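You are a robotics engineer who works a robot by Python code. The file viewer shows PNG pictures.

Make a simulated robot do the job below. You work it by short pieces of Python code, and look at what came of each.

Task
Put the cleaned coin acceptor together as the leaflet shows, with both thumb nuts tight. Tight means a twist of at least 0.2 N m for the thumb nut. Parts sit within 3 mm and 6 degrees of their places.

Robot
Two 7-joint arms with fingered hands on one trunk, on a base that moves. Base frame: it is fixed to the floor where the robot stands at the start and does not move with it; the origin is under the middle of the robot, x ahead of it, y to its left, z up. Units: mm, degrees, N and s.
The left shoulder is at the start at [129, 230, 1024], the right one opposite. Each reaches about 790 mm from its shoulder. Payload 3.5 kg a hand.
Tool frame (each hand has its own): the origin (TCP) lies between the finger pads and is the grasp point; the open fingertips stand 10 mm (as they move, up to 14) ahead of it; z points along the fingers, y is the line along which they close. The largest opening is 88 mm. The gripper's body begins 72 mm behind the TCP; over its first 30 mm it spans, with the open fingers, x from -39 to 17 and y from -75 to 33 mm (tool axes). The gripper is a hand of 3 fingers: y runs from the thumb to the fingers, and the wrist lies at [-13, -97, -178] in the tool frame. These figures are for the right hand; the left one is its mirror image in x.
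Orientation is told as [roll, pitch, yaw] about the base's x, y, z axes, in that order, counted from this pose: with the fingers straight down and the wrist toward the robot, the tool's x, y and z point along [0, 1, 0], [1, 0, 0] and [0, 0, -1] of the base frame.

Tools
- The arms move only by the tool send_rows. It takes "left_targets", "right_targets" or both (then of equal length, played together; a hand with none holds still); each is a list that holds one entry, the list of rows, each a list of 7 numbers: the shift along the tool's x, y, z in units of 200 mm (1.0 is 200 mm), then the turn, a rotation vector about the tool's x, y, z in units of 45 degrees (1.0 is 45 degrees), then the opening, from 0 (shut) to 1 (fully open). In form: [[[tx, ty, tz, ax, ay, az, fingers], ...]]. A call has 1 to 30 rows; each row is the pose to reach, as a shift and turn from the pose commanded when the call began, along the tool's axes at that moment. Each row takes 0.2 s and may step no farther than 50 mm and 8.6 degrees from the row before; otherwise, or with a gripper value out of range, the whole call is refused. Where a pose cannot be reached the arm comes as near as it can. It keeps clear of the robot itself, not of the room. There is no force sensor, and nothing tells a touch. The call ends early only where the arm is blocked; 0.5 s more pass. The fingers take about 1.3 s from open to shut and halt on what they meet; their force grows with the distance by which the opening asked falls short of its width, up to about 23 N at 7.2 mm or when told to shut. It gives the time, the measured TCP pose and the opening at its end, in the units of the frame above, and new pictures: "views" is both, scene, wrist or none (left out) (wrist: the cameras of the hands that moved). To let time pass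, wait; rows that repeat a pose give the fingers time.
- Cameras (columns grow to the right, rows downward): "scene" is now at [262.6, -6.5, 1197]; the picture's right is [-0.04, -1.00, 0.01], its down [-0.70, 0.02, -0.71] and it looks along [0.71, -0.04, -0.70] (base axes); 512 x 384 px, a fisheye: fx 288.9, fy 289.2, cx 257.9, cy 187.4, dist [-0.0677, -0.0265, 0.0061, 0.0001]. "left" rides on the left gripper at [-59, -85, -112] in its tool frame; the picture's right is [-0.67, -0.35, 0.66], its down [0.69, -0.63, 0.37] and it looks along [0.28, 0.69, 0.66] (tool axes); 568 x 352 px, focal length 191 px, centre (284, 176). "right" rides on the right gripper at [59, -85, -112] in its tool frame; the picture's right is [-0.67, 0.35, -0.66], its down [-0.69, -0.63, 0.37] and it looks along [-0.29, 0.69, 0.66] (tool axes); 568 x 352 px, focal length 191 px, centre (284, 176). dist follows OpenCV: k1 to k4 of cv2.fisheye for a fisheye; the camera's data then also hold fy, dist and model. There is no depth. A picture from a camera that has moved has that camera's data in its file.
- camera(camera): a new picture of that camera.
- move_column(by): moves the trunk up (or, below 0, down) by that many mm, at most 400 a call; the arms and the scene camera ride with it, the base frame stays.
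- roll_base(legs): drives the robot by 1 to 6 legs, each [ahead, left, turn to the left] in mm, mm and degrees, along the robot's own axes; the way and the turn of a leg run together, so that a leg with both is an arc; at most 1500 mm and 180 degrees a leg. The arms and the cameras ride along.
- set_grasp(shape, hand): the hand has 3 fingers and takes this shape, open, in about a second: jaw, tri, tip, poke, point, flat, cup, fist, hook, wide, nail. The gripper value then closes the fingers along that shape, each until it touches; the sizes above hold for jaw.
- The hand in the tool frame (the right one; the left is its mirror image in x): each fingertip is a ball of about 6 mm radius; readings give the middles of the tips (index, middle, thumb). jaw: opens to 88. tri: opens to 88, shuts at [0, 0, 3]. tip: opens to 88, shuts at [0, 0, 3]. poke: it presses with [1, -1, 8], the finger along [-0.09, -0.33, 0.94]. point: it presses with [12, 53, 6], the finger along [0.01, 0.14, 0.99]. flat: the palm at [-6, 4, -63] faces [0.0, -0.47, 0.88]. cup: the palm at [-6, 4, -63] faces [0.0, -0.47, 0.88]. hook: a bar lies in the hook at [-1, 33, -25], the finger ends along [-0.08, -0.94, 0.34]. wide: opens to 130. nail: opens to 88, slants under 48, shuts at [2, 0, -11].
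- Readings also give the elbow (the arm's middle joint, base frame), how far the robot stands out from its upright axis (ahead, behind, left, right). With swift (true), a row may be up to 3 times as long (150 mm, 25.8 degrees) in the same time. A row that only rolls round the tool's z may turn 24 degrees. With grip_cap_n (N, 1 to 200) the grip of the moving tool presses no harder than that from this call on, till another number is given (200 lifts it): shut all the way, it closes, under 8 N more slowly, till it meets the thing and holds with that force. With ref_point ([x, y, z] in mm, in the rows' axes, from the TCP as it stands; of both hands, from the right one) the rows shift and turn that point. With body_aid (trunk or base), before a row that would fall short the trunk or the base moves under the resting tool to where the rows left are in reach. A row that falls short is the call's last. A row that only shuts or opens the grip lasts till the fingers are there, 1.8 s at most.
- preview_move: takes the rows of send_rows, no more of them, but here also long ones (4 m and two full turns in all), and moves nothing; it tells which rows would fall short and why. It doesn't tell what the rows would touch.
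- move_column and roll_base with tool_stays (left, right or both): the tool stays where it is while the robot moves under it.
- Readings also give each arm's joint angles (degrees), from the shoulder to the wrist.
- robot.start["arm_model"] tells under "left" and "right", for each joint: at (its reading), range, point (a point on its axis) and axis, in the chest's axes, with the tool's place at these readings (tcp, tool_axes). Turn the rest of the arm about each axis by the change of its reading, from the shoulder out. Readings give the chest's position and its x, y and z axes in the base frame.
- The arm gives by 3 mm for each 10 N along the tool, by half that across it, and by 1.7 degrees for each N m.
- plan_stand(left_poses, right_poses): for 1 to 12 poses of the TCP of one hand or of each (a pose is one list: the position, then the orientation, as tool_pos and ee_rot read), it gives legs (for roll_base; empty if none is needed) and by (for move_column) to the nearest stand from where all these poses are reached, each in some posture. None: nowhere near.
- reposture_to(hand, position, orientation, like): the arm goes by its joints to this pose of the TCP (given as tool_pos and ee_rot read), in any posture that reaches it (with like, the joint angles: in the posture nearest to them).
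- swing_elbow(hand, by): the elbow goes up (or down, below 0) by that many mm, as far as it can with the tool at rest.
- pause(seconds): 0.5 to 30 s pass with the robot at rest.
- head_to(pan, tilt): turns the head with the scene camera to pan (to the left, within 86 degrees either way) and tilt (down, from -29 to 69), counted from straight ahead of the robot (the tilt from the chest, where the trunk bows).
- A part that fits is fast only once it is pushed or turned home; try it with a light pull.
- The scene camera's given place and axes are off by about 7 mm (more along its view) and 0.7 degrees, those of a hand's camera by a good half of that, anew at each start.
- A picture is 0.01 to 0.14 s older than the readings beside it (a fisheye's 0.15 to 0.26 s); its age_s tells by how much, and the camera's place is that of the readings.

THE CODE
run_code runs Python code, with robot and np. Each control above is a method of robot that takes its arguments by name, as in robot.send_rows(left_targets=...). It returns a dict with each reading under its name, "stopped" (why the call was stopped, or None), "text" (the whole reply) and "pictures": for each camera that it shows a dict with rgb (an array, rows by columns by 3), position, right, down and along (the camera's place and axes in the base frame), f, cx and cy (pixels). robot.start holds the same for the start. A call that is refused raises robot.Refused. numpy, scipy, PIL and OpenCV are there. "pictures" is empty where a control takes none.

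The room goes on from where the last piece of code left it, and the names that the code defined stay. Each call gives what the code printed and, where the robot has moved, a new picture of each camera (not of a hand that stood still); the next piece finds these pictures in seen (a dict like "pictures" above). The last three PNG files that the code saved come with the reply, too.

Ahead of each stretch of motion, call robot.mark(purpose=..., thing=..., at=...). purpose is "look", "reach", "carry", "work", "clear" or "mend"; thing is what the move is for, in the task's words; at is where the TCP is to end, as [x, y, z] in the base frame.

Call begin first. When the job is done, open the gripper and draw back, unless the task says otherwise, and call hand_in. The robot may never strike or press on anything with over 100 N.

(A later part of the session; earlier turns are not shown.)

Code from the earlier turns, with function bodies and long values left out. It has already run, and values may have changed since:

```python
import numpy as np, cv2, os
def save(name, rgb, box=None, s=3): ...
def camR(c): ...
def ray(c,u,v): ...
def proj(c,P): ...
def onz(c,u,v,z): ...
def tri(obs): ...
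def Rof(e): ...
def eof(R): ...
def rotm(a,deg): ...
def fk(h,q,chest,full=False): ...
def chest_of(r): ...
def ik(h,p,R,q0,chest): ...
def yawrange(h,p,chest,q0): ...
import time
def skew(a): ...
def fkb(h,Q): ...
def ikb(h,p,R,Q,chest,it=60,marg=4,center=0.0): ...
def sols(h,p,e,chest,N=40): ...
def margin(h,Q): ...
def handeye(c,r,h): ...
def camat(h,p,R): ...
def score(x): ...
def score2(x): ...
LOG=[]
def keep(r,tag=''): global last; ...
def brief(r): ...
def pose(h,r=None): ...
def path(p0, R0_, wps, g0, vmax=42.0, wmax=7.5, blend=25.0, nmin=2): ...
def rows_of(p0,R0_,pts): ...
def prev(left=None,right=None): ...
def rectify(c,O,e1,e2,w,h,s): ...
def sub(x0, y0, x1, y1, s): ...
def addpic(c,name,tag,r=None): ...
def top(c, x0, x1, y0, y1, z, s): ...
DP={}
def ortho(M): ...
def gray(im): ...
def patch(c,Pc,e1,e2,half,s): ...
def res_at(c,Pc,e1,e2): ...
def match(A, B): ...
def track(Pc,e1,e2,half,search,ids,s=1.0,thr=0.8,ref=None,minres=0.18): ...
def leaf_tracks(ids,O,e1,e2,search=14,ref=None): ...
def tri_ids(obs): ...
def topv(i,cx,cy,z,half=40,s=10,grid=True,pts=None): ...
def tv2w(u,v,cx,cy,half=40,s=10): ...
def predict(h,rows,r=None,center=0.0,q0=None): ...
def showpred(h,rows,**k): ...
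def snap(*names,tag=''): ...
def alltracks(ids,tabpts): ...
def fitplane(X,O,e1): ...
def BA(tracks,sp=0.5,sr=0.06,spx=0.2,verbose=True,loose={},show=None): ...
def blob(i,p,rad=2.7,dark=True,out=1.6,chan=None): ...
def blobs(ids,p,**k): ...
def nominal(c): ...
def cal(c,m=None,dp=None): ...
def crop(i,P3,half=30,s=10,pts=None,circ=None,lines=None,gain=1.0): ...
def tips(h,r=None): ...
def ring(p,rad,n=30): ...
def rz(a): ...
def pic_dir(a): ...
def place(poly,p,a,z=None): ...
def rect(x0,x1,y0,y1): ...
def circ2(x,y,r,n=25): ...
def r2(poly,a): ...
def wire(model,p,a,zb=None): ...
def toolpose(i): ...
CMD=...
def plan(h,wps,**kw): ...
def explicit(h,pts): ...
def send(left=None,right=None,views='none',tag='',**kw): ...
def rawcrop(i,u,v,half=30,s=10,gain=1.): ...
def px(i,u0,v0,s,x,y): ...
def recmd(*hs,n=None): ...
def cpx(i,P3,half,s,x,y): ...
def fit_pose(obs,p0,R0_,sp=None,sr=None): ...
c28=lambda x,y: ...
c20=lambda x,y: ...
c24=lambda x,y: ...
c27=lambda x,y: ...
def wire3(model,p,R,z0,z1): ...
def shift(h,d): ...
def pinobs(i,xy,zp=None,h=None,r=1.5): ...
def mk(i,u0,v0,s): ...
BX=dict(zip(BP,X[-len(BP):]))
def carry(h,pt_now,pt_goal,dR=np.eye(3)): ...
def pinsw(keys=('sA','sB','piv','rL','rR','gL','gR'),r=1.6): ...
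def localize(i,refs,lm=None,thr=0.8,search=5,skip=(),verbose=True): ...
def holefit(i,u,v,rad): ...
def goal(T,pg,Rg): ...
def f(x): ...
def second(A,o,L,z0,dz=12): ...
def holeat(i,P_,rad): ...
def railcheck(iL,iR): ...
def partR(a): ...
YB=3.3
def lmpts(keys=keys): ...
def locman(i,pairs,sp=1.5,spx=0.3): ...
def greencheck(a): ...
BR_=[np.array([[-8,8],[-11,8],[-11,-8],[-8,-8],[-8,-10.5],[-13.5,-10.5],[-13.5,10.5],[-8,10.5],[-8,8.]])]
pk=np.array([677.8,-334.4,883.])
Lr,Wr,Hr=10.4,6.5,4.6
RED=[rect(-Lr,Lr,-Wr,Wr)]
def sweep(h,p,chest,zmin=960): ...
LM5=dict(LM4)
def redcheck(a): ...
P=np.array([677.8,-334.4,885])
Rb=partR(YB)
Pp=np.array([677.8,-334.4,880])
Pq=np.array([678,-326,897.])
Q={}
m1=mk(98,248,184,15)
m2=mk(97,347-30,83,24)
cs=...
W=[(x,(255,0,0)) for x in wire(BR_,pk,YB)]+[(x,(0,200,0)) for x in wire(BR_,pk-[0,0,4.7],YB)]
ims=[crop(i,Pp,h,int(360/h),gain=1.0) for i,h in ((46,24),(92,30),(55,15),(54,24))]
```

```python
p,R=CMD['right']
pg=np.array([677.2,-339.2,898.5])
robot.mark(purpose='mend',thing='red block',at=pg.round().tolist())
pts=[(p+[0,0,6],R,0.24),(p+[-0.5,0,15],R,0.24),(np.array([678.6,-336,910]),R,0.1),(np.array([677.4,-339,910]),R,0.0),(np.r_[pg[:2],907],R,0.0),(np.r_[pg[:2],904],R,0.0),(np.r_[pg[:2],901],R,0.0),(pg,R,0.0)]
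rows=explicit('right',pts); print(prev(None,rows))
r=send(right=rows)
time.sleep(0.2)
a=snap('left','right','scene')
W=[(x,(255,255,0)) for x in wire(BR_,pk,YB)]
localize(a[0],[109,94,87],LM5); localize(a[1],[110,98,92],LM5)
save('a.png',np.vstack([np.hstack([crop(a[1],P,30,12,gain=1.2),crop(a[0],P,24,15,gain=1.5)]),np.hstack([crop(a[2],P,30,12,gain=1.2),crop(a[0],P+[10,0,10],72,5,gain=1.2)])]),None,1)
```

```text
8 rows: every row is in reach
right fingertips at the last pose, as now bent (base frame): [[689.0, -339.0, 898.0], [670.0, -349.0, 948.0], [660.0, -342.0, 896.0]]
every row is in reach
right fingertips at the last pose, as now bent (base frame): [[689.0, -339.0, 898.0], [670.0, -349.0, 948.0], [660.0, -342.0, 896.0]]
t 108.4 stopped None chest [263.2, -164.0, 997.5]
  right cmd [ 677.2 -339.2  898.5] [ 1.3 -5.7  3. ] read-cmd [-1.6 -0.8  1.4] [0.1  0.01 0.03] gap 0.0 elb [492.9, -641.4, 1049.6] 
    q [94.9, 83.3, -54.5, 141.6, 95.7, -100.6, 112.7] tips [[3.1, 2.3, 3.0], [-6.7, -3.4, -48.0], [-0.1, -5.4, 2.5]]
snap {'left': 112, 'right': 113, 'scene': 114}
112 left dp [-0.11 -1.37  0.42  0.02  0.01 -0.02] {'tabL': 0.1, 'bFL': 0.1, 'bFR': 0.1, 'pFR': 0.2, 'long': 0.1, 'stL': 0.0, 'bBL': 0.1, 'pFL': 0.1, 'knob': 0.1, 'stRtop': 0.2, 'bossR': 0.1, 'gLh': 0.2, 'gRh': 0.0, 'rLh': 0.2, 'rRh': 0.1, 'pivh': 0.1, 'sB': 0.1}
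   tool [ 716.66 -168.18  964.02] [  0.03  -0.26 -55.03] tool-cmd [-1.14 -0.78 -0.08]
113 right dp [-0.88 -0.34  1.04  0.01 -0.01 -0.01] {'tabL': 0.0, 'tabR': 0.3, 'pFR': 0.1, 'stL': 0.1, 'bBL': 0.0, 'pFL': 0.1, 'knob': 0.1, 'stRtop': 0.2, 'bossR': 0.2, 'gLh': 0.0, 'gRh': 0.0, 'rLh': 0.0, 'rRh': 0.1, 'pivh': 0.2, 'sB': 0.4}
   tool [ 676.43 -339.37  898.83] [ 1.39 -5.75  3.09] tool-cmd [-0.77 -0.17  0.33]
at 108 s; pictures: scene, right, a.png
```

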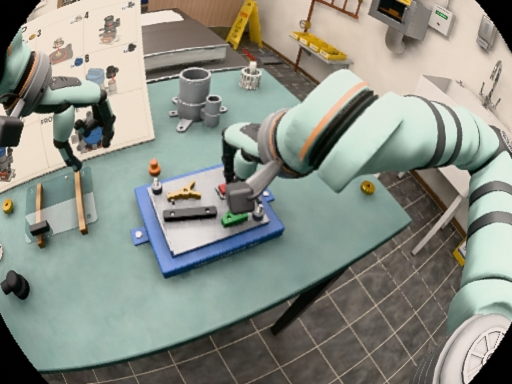

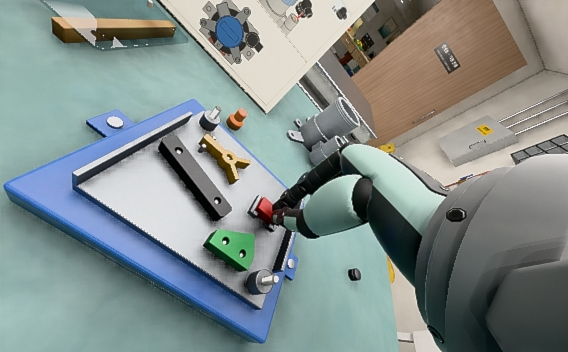

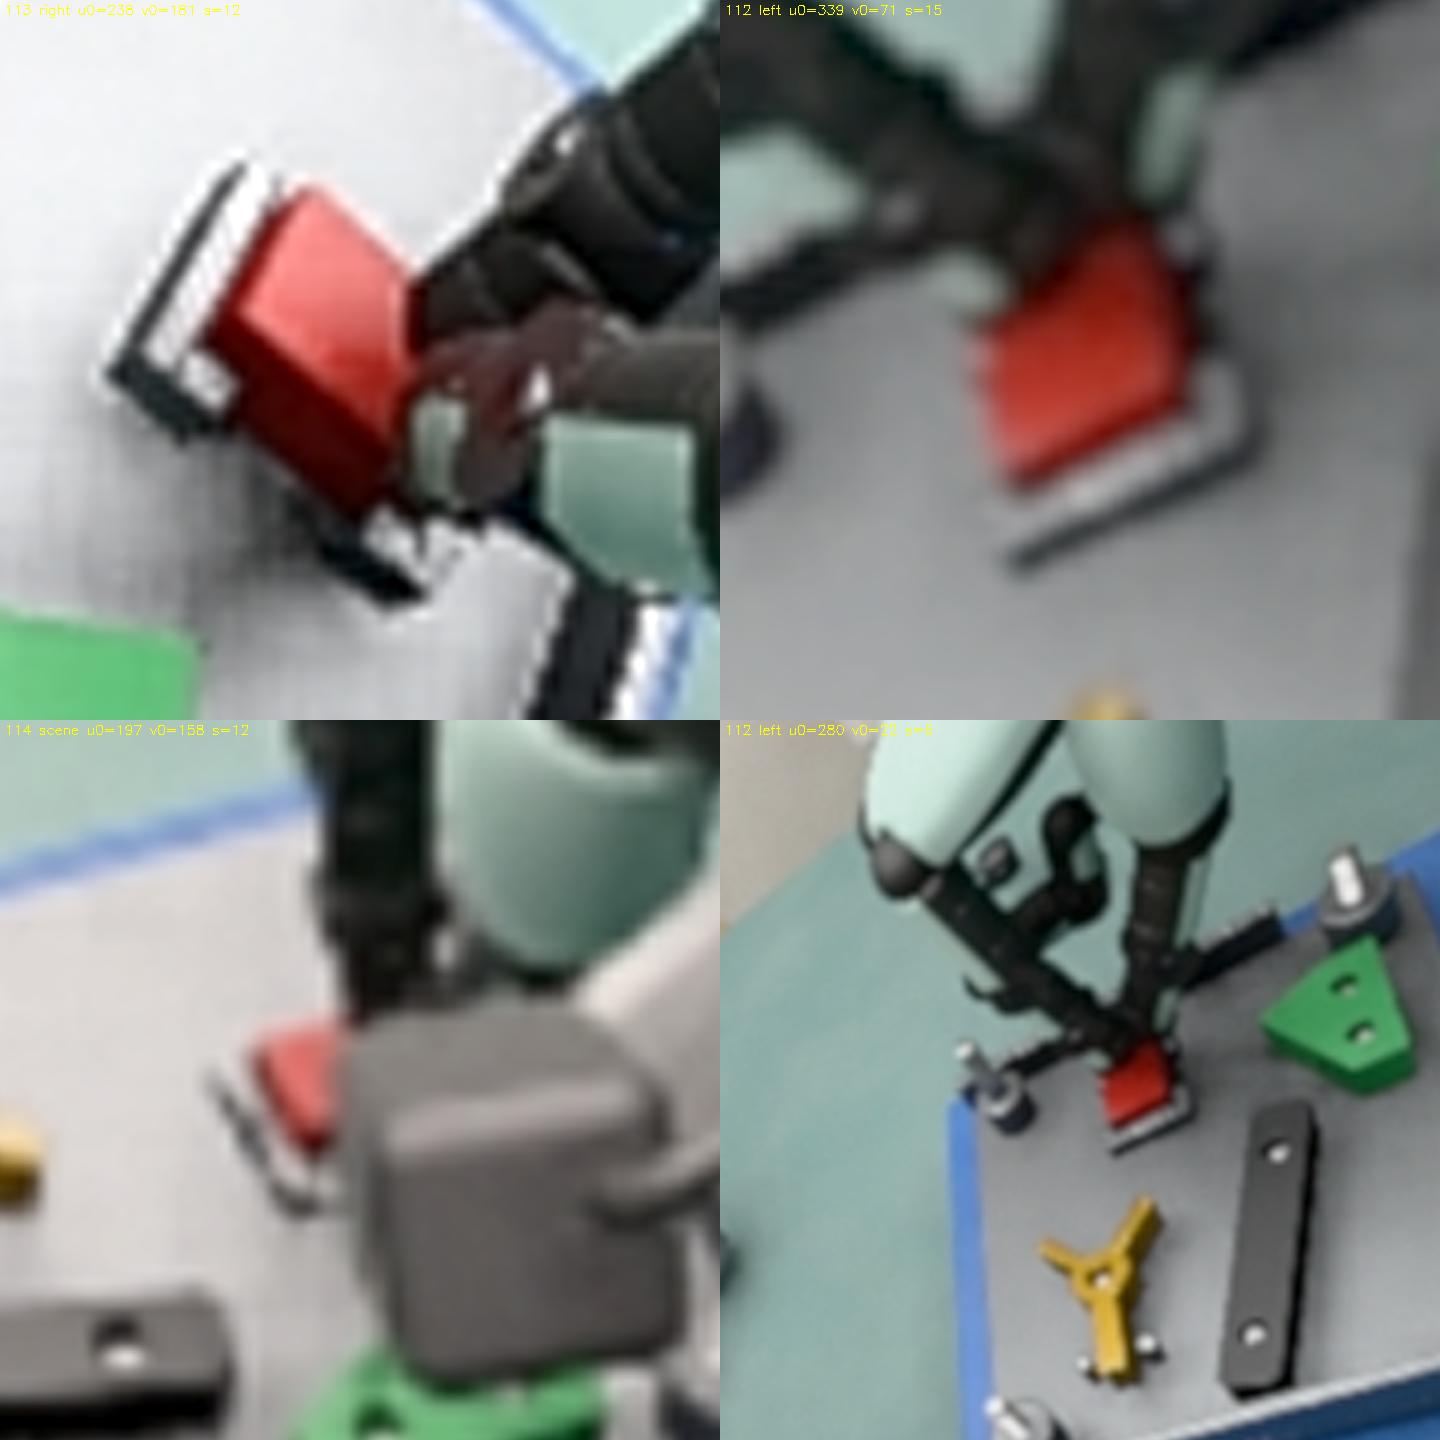

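```python
seat=np.r_[pk[:2],878.3+4.6]
W=wire3(RED,seat,Rb,-Hr,Hr)
save('a.png',np.hstack([crop(113,P,30,12,gain=1.4,lines=W),crop(112,P,18,20,gain=1.5,lines=W)]),None,1)
m1=mk(113,238,181,12); m2=mk(112,339-48,71,15)
for k,o in {'LB':[m1(305,183),m2(1015,470)],'LF':[m1(238,310),m2(1178,375)]}.items():
    X=tri_ids(o); X=X[0] if isinstance(X,tuple) else X; print(k,X,Rb.T@(X-pk))
```

```text
LB [ 682.92 -322.44  888.8 ] [-11.64   5.8    5.8 ]
LF [ 669.21 -323.01  890.19] [-11.86  -7.92   7.19]
at 108 s; pictures: a.png
```

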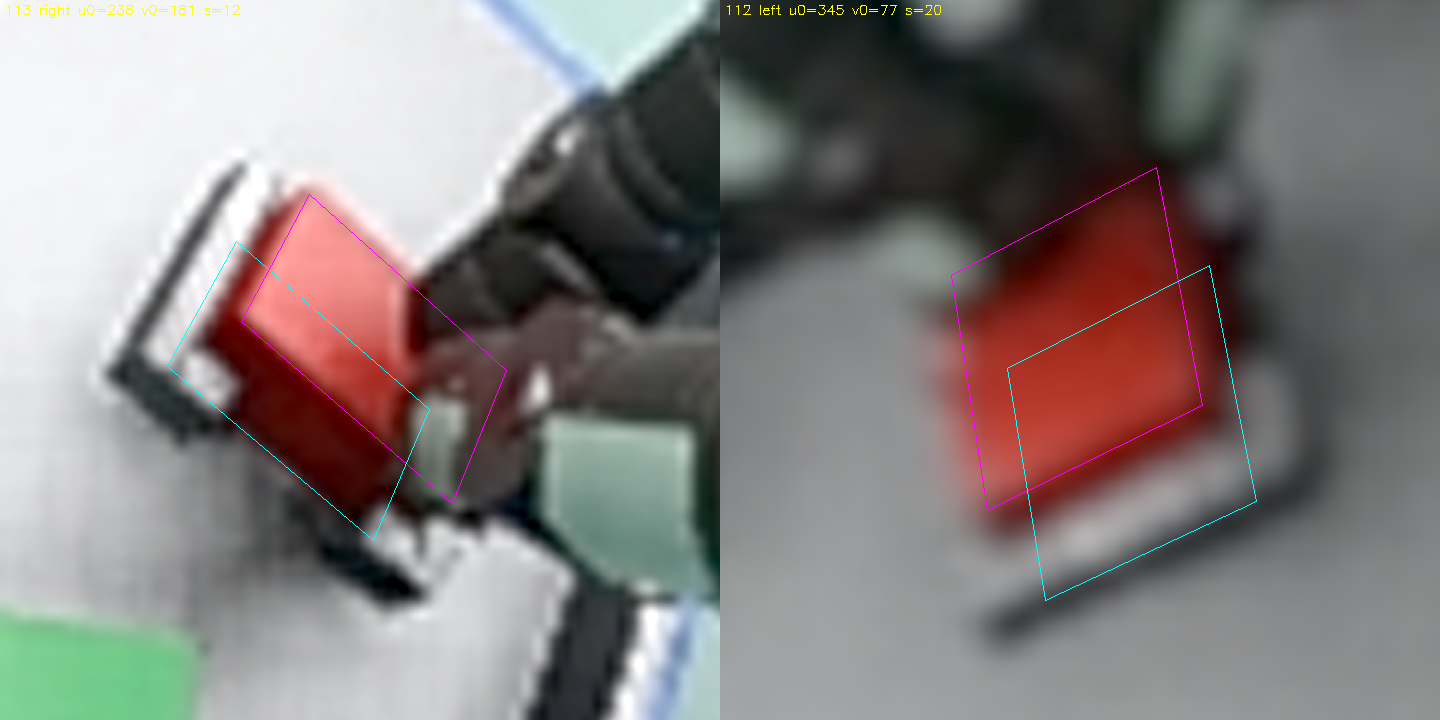

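```python
p,R=CMD['right']
pg=np.array([678.8,-335.0,894.0])
robot.mark(purpose='work',thing='red block',at=pg.round().tolist())
pts=[(np.array([678.2,-336.5,899.3]),R,0.0),(np.r_[pg[:2],897.5],R,0.0),(np.r_[pg[:2],895.5],R,0.0),(pg,R,0.0)]
rows=explicit('right',pts)
r=send(right=rows)
time.sleep(0.2)
a=snap('left','right','scene')
localize(a[0],[112,109,94],LM5); localize(a[1],[113,110,98],LM5)
save('a.png',np.vstack([np.hstack([crop(a[1],P,30,12,gain=1.4,lines=W),crop(a[0],P,18,20,gain=1.5,lines=W)]),np.hstack([crop(a[1],P,30,12,gain=1.4),crop(a[0],P,18,20,gain=1.5)])]),None,1)
```

```text
t 109.7 stopped None chest [262.7, -164.4, 998.2]
  right cmd [ 678.8 -335.   894. ] [ 1.3 -5.7  3. ] read-cmd [-2.1 -1.8  3.9] [ 0.1  -0.09  0.03] gap 0.0 elb [496.5, -639.5, 1048.2] 
    q [95.0, 82.2, -55.0, 141.2, 95.1, -101.2, 113.3] tips [[2.5, 2.3, 3.5], [-6.8, -1.6, -46.8], [-1.0, -6.4, 2.2]]
snap {'left': 115, 'right': 116, 'scene': 117}
115 left dp [ 0.11 -0.87  0.41 -0.01  0.   -0.01] {'tabL': 0.1, 'bFL': 0.0, 'bFR': 0.0, 'pFR': 0.1, 'long': 0.2, 'stL': 0.0, 'bBL': 0.1, 'pFL': 0.2, 'knob': 0.1, 'stRtop': 0.2, 'bossR': 0.2, 'gLh': 0.1, 'gRh': 0.2, 'rLh': 0.1, 'rRh': 0.1, 'pivh': 0.2, 'sB': 0.2}
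   tool [ 716.03 -168.02  964.24] [  0.06  -0.25 -55.03] tool-cmd [-1.77 -0.62  0.14]
116 right dp [-1.09 -0.99  0.87  0.    0.   -0.03] {'tabL': 0.0, 'tabR': 0.1, 'pFR': 0.1, 'stL': 0.0, 'bBL': 0.1, 'pFL': 0.1, 'knob': 0.1, 'stRtop': 0.1, 'bossR': 0.1, 'gLh': 0.0, 'gRh': 0.1, 'rLh': 0.0, 'rRh': 0.1, 'pivh': 0.2, 'sB': 0.1}
   tool [ 677.71 -335.52  897.05] [ 1.41 -5.78  3.07] tool-cmd [-1.09 -0.52  3.05]
at 110 s; pictures: scene, right, a.png
```

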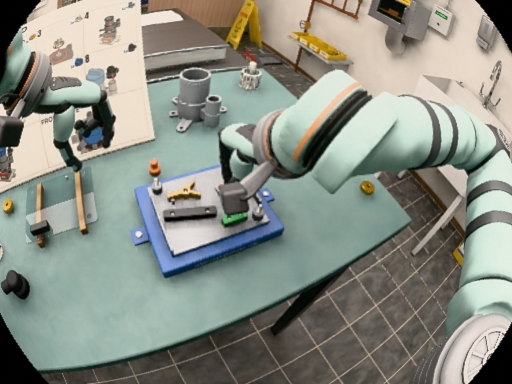

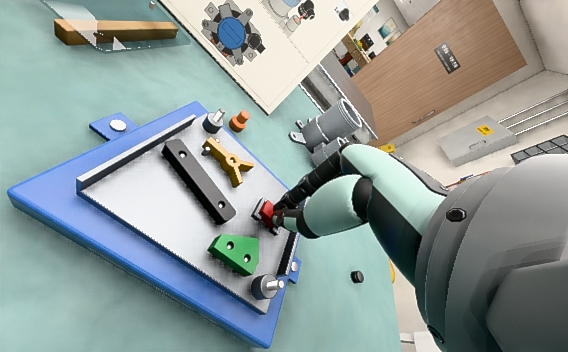

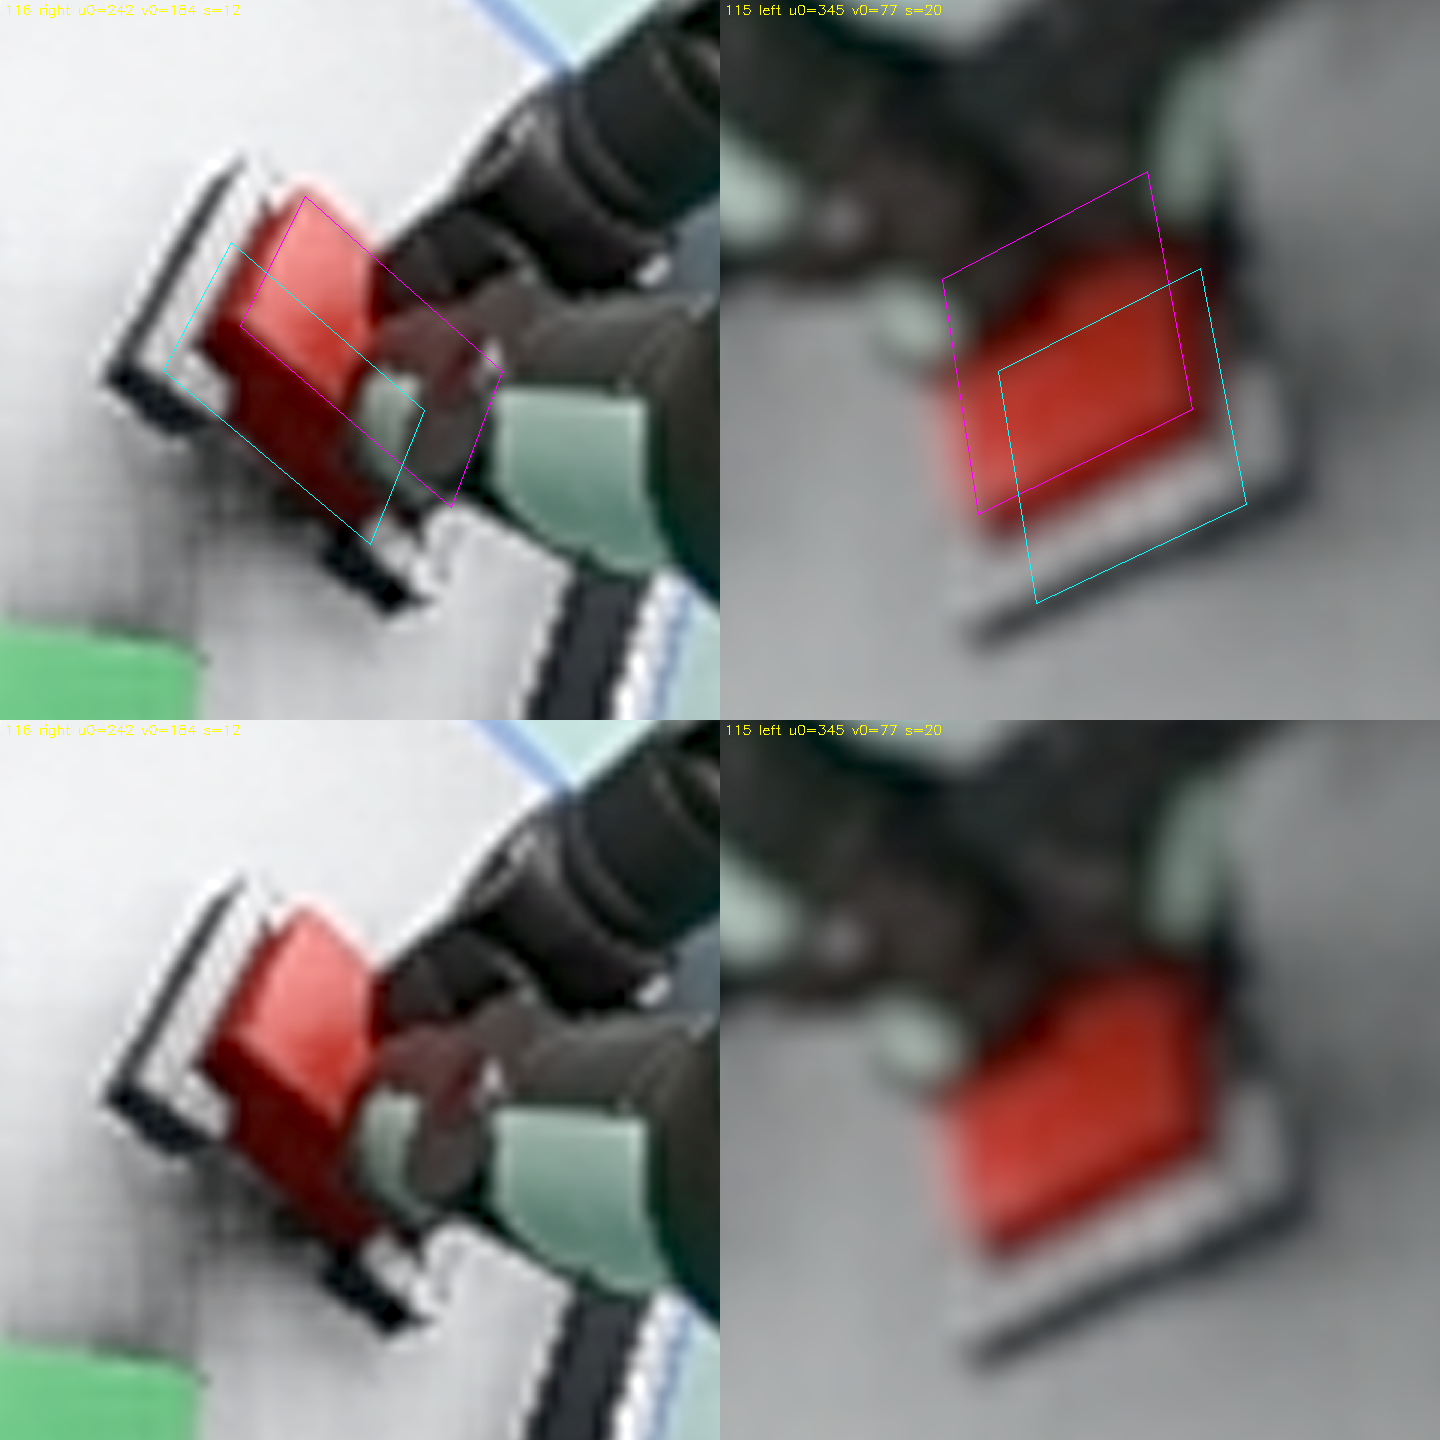

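```python
ims=[topv(i,765,-95,868,80,3) for i in (23,24,25,42,77,83,115,116,117)]
for im,i in zip(ims,(23,24,25,42,77,83,115,116,117)): cv2.putText(im,str(i),(200,470),0,0.7,(0,0,255),2)
save('a.png',np.vstack([np.hstack(ims[0:3]),np.hstack(ims[3:6]),np.hstack(ims[6:9])]),None,1)
print(BX)
print(robot.start['arm_model']['right'])
```

```text
{'sA': array([ 694.66, -257.86,  885.74]), 'sB': array([ 680.01, -258.16,  886.25]), 'piv': array([ 688.5 , -278.04,  886.02]), 'rL': array([ 659.05, -252.41,  886.33]), 'rR': array([ 649.33, -295.25,  886.25]), 'gL': array([ 630.66, -317.16,  886.48]), 'gR': array([ 631.52, -332.08,  886.31]), 'long': array([ 712.24, -348.12,  908.76]), 'stL': array([ 708.96, -242.85,  900.34]), 'stR': array([ 626.82, -355.05,  900.77]), 'bFL': array([ 594.96, -220.19,  867.66]), 'bFR': array([ 603.85, -385.83,  869.58]), 'bBL': array([ 735.43, -210.94,  864.87]), 'pBL': array([ 726.35, -230.22,  869.84]), 'pFR': array([ 616.24, -368.64,  877.31]), 'tabR': array([ 673.76, -395.76,  856.16]), 'bossR': array([ 626.81, -355.32,  888.09])}
{'at': [-37.0, 81.67, 88.96, 130.38, 128.09, -99.57, 58.84], 'range': [[-66.0, 170.0], [-23.0, 147.0], [-147.0, 147.0], [2.0, 144.0], [-164.0, 164.0], [-164.0, 164.0], [-172.0, 172.0]], 'point': [[36.0, -171.5, 0.5], [24.0, -237.7, 4.4], [0.5, -324.8, -1.1], [-38.2, -533.7, 9.2], [20.5, -515.6, 82.9], [135.3, -424.0, 210.2], [181.0, -424.1, 179.6]], 'axis': [[-0.0015, -0.9549, 0.2969], [-0.8006, 0.179, 0.5718], [-0.2595, -0.9638, -0.0616], [-0.7907, 0.1754, 0.5865], [0.5905, 0.4713, 0.6551], [0.8278, -0.447, 0.3389], [0.831, -0.0017, -0.5562]], 'slides': [False, False, False, False, False, False, False], 'tcp': [285.3, -411.7, 74.1], 'tool_axes': [[0.0001, 1.0, -0.003], [0.9444, 0.0009, 0.3289], [0.3289, -0.0029, -0.9444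]]}
at 110 s; pictures: a.png
```

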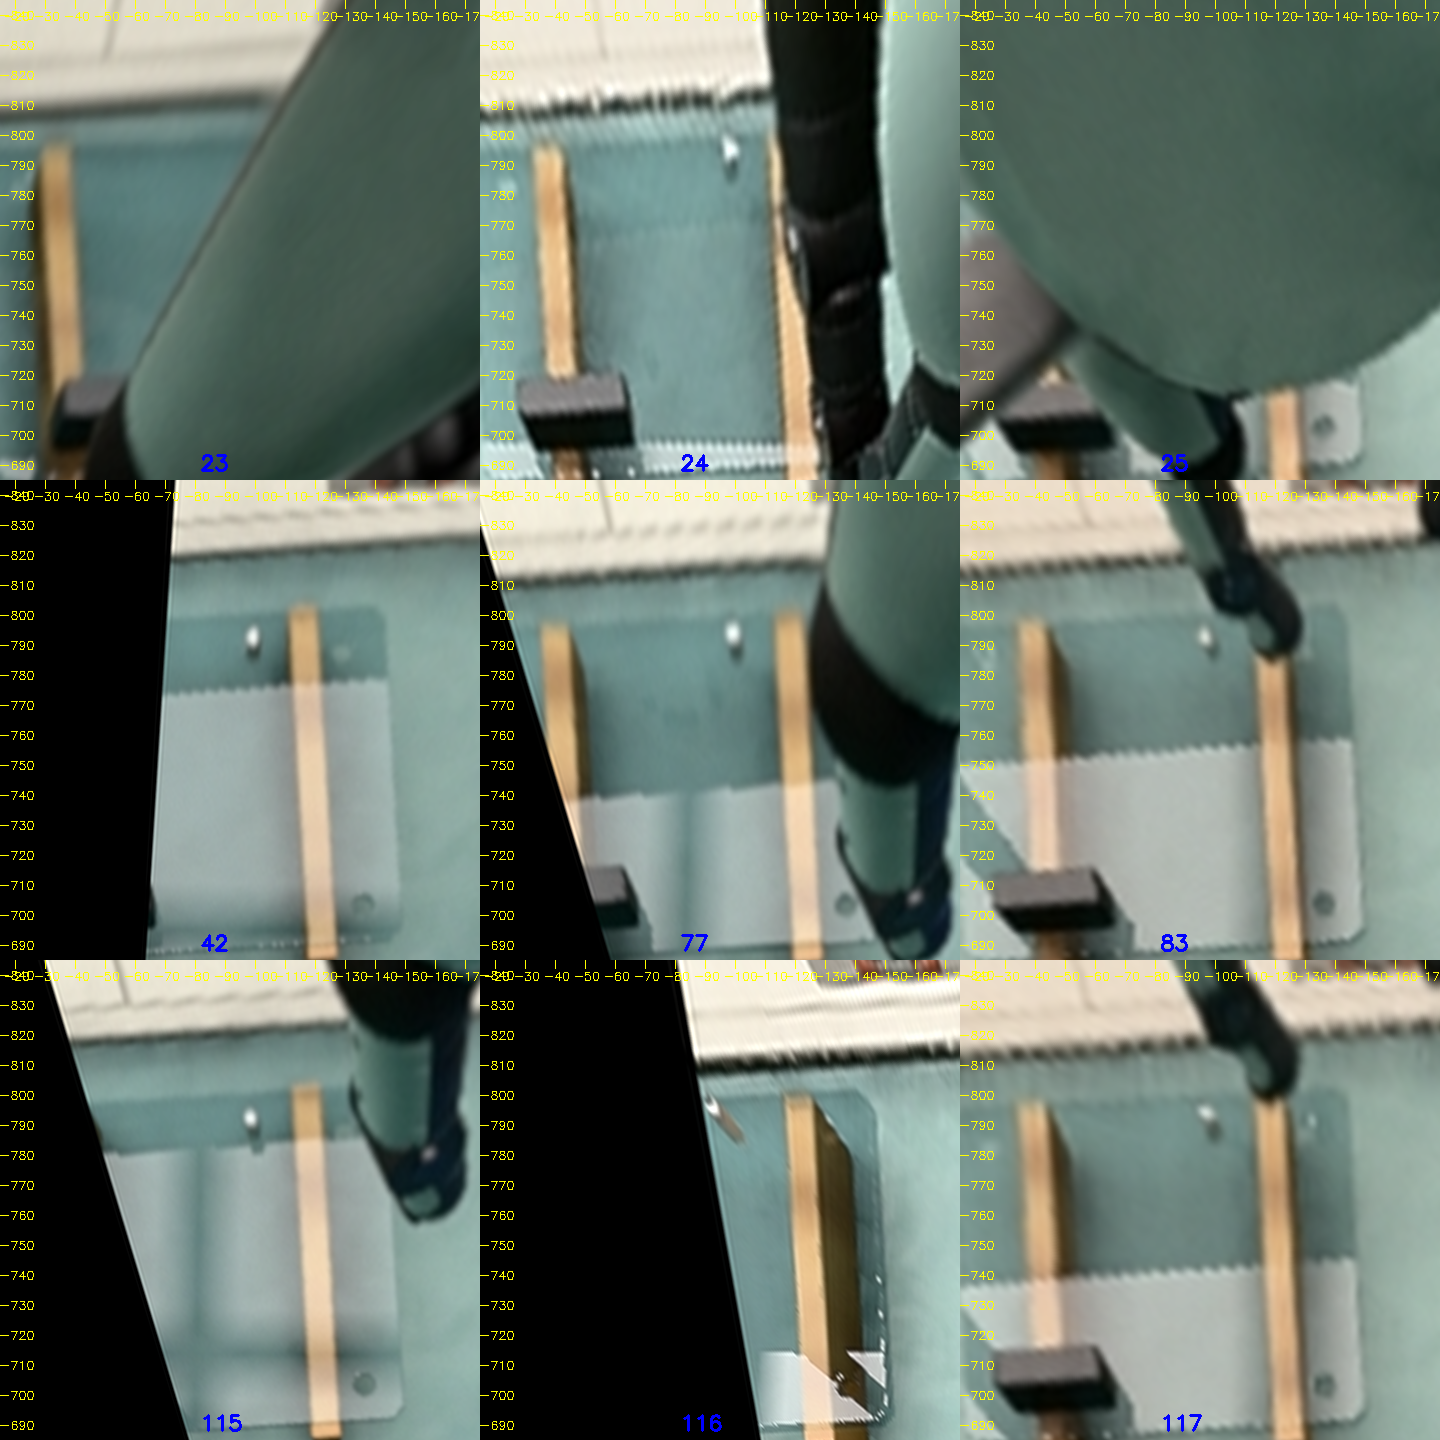

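```python
localize(117,[111,96,89,83],LM5)
def tv(i,cx,cy,z,half,s,g=1.0,pts=None):
    im=topv(i,cx,cy,z,half,s,pts=pts); cv2.putText(im,str(i),(im.shape[1]-60,im.shape[0]-10),0,0.7,(0,0,255),2); return im
save('a.png',np.vstack([np.hstack([tv(117,745,-80,868,72,5),tv(83,745,-80,868,72,5)]),np.hstack([tv(24,745,-80,868,72,5),tv(115,745,-80,868,72,5)])]),None,1)
H0=np.array([704,-47,876.])
ims=[crop(i,H0,24,10,gain=1.5) for i in (117,83,24,23,77,21)]
save('b.png',np.vstack([np.hstack(ims[:3]),np.hstack(ims[3:])]),None,1)
```

```text
117 scene dp [-0.42 -0.23  0.4  -0.   -0.    0.03] {'tabL': 0.0, 'tabR': 0.1, 'bFL': 0.0, 'pFR': 0.2, 'stL': 0.1, 'bBL': 0.0, 'pFL': 0.1, 'knob': 0.1, 'stRtop': 0.3, 'bossR': 0.1, 'rLh': 0.1, 'rRh': 0.1, 'pivh': 0.0, 'sB': 0.1}
at 110 s; pictures: a.png, b.png
```

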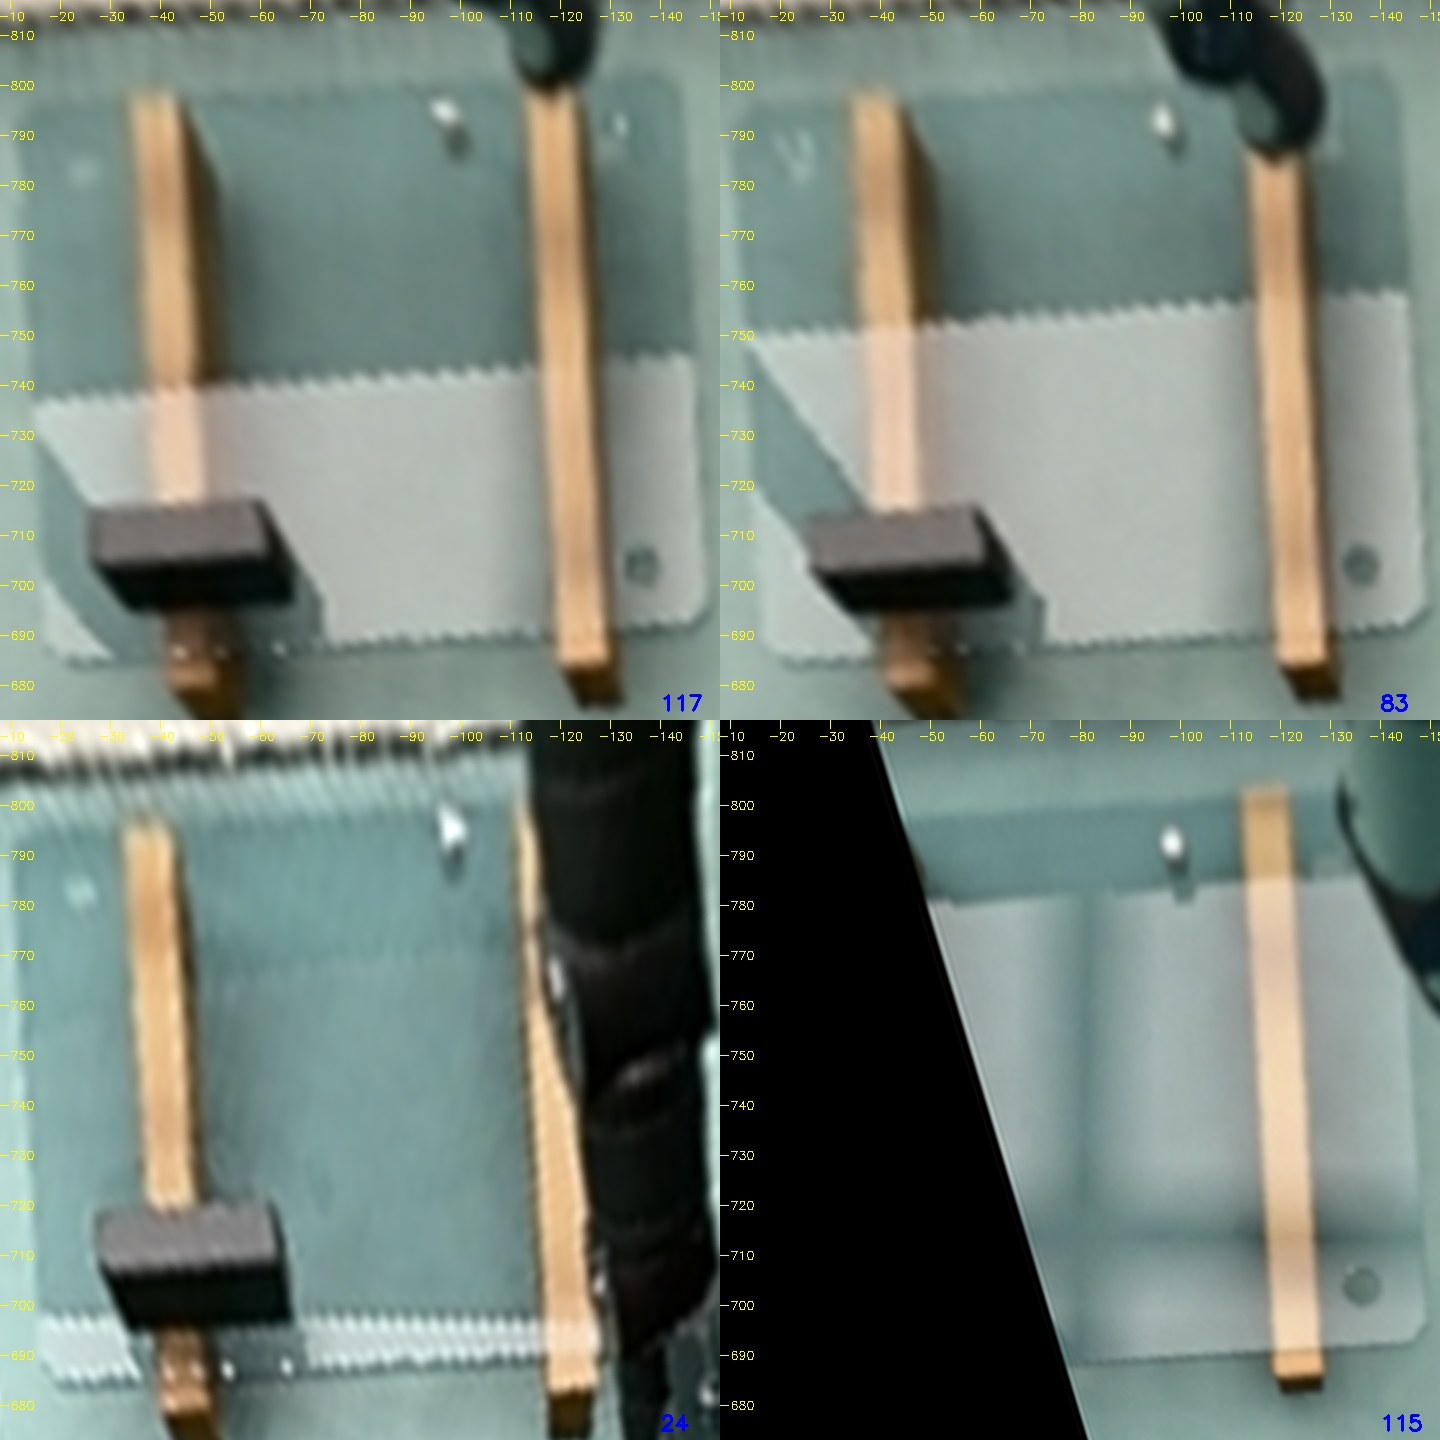

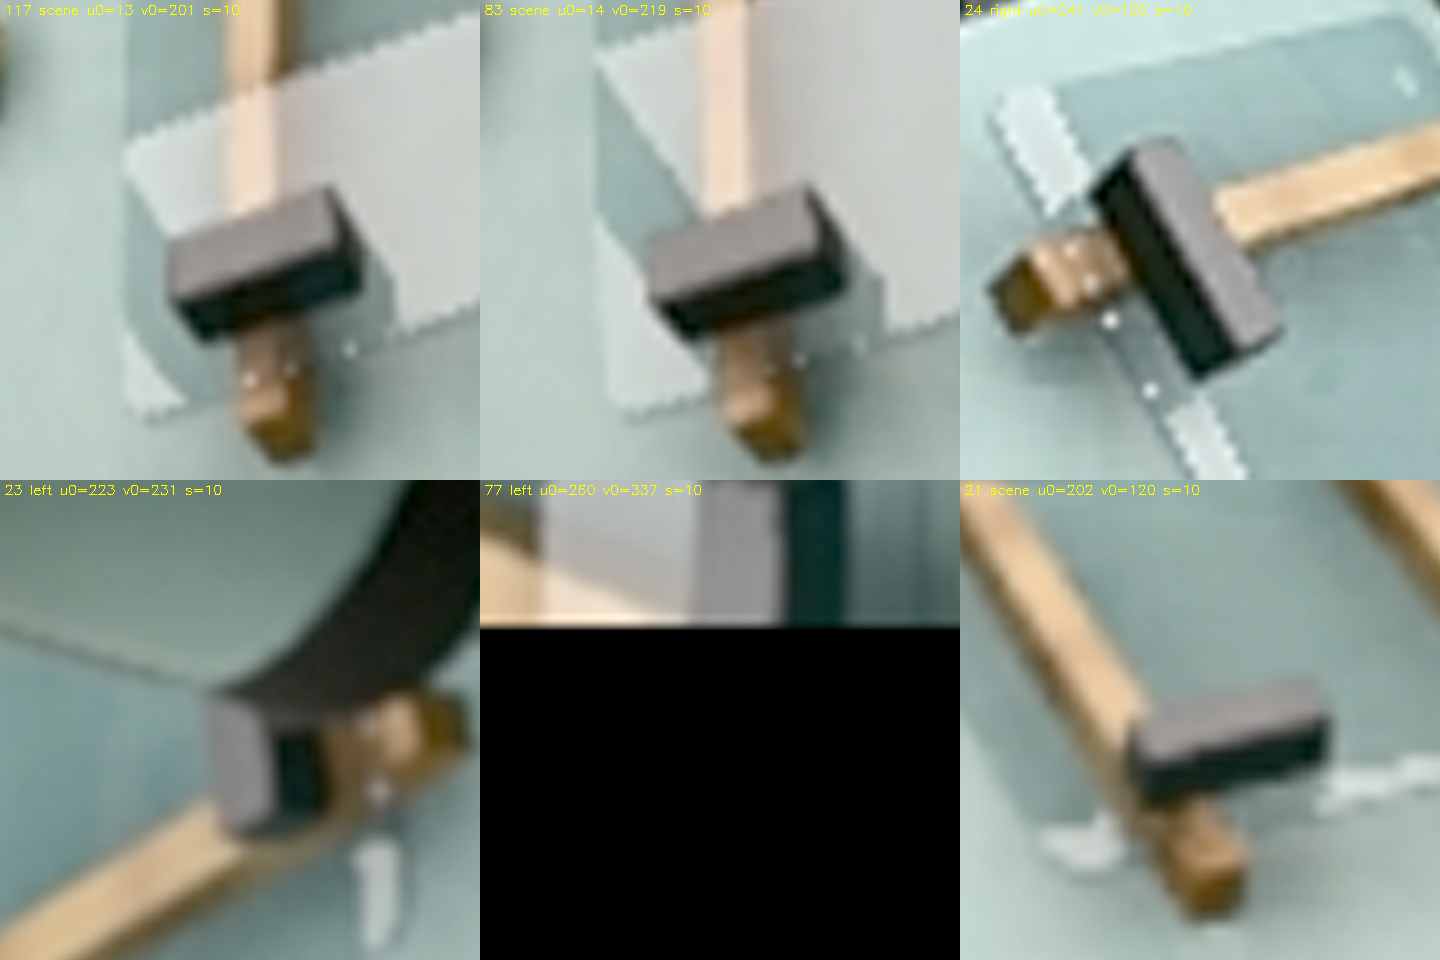

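```python
m1=mk(117,13,201,10); m2=mk(83,14-48,219,10); m3=mk(24,None or 0,0,10)
c=cal(24); u,v=proj(c,H0)[0]; m3=mk(24,int(round(u))-24-96,int(round(v))-24,10); print(u,v)
m4=mk(21,202-96,120-48,10)
HC={}
for k,o in {'FLt':[m1(170,298),m2(650,297),m3(1130,152),m4(1143,765)],'FRt':[m1(338,245),m2(818,243),m3(1240,358),m4(1330,715)],'BRt':[m1(328,187),m2(808,184),m3(1282,330),m4(1315,678)],'BLt':[m1(166,242),m2(646,236),m3(1172,135),m4(1130,725)],'FRb':[m1(365,288),m2(848,288),m3(1198,380),m4(1328,757)],'FLb':[m1(203,342),m2(686,341),m3(1090,195),m4(1150,808)]}.items():
    X=tri_ids(o); X=X[0] if isinstance(X,tuple) else X; HC[k]=X; print(k,X)
N2=np.array([630,-580,858.]); N1=np.array([783.6,52.4,858.])
def sees(P_,mx=9):
    o=[]
    for i in LOG:
        c=cal(i); d=P_-c['position']
        if d@c['along']<=0: continue
        u,v=proj(c,P_)[0]; h,w=c['rgb'].shape[:2]
        if 10<u<w-10 and 10<v<h-10: o.append((round(float(np.linalg.norm(d))/c['f'],2),i))
    return sorted(o)[:mx]
print(sees(N2,14),sees(N1,14))
```

```text
265.0212405981249 143.64752891342442
FLt [695.86 -32.95 878.06]
FRt [697.31 -66.83 878.43]
BRt [704.78 -66.34 881.4 ]
BLt [703.92 -33.1  880.19]
FRb [696.04 -67.04 869.62]
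FLb [694.24 -34.52 868.84]
Traceback (most recent call last):
  File "code100", line 17, in <module>
    print(sees(N2,14),sees(N1,14))
          ~~~~^^^^^^^
  File "code100", line 16, in sees
    return sorted(o)[:mx]
           ~~~~~~^^^
ValueError: The truth value of an array with more than one element is ambiguous. Use a.any() or a.all()
at 110 s; pictures: none, as the robot has not moved
```

```python
def sees(P_,mx=9):
    o=[]
    for i in (LOG if isinstance(LOG,dict) else range(len(LOG))):
        if not isinstance(i,(int,np.integer)): i=i['id']
        c=cal(i); d=P_-c['position']
        if d@c['along']<=0: continue
        u,v=proj(c,P_)[0]; h,w=c['rgb'].shape[:2]
        f=float(np.ravel(c['f'])[0])
        if 10<u<w-10 and 10<v<h-10: o.append((round(float(np.linalg.norm(d))/f,2),int(i),c['name']))
    return sorted(o)[:mx]
print(sees(N2,24)); print(sees(N1,24))
```

```text
[(1.76, 80, 'scene'), (1.76, 83, 'scene'), (1.76, 86, 'scene'), (1.76, 89, 'scene'), (1.78, 96, 'scene'), (1.78, 99, 'scene'), (1.78, 102, 'scene'), (1.78, 105, 'scene'), (1.78, 108, 'scene'), (1.78, 111, 'scene'), (1.78, 114, 'scene'), (1.78, 117, 'scene'), (1.8, 90, 'scene'), (1.8, 93, 'scene'), (1.84, 56, 'scene'), (1.84, 59, 'scene'), (1.84, 64, 'scene'), (1.85, 70, 'scene'), (1.85, 73, 'scene'), (1.86, 44, 'scene'), (1.86, 47, 'scene'), (1.86, 50, 'scene'), (1.86, 53, 'scene'), (1.86, 76, 'scene')]
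[(1.75, 26, 'scene'), (1.82, 21, 'scene'), (1.84, 30, 'right'), (1.91, 28, 'right'), (1.95, 18, 'right'), (1.95, 32, 'right'), (1.96, 22, 'scene'), (1.96, 25, 'scene'), (1.97, 15, 'right'), (2.02, 36, 'right'), (2.06, 12, 'right'), (2.07, 24, 'right'), (2.07, 34, 'right'), (2.08, 38, 'right'), (2.09, 40, 'right'), (2.13, 0, 'scene'), (2.16, 20, 'right'), (2.23, 3, 'scene'), (2.29, 9, 'right'), (2.36, 60, 'left'), (2.38, 57, 'left'), (2.39, 17, 'left'), (2.4, 14, 'left'), (2.42, 62, 'left')]
at 110 s; pictures: none, as the robot has not moved
```

```python
ims=[crop(i,N2,15,12,gain=1.1) for i in (83,117,56,0)]+[crop(i,N1,15,12,gain=1.1) for i in (26,21,30,22)]+[crop(i,N1,15,12,gain=1.1) for i in (24,117,18,3)]
save('a.png',np.vstack([np.hstack(ims[:4]),np.hstack(ims[4:8]),np.hstack(ims[8:])]),None,1)
ims=[tv(i,630,-580,862,30,6) for i in (83,117,56,0)]+[tv(i,783,52,862,30,6) for i in (26,21,30,22)]
save('b.png',np.vstack([np.hstack(ims[:4]),np.hstack(ims[4:8])]),None,1)
```

```text
at 110 s; pictures: a.png, b.png
```

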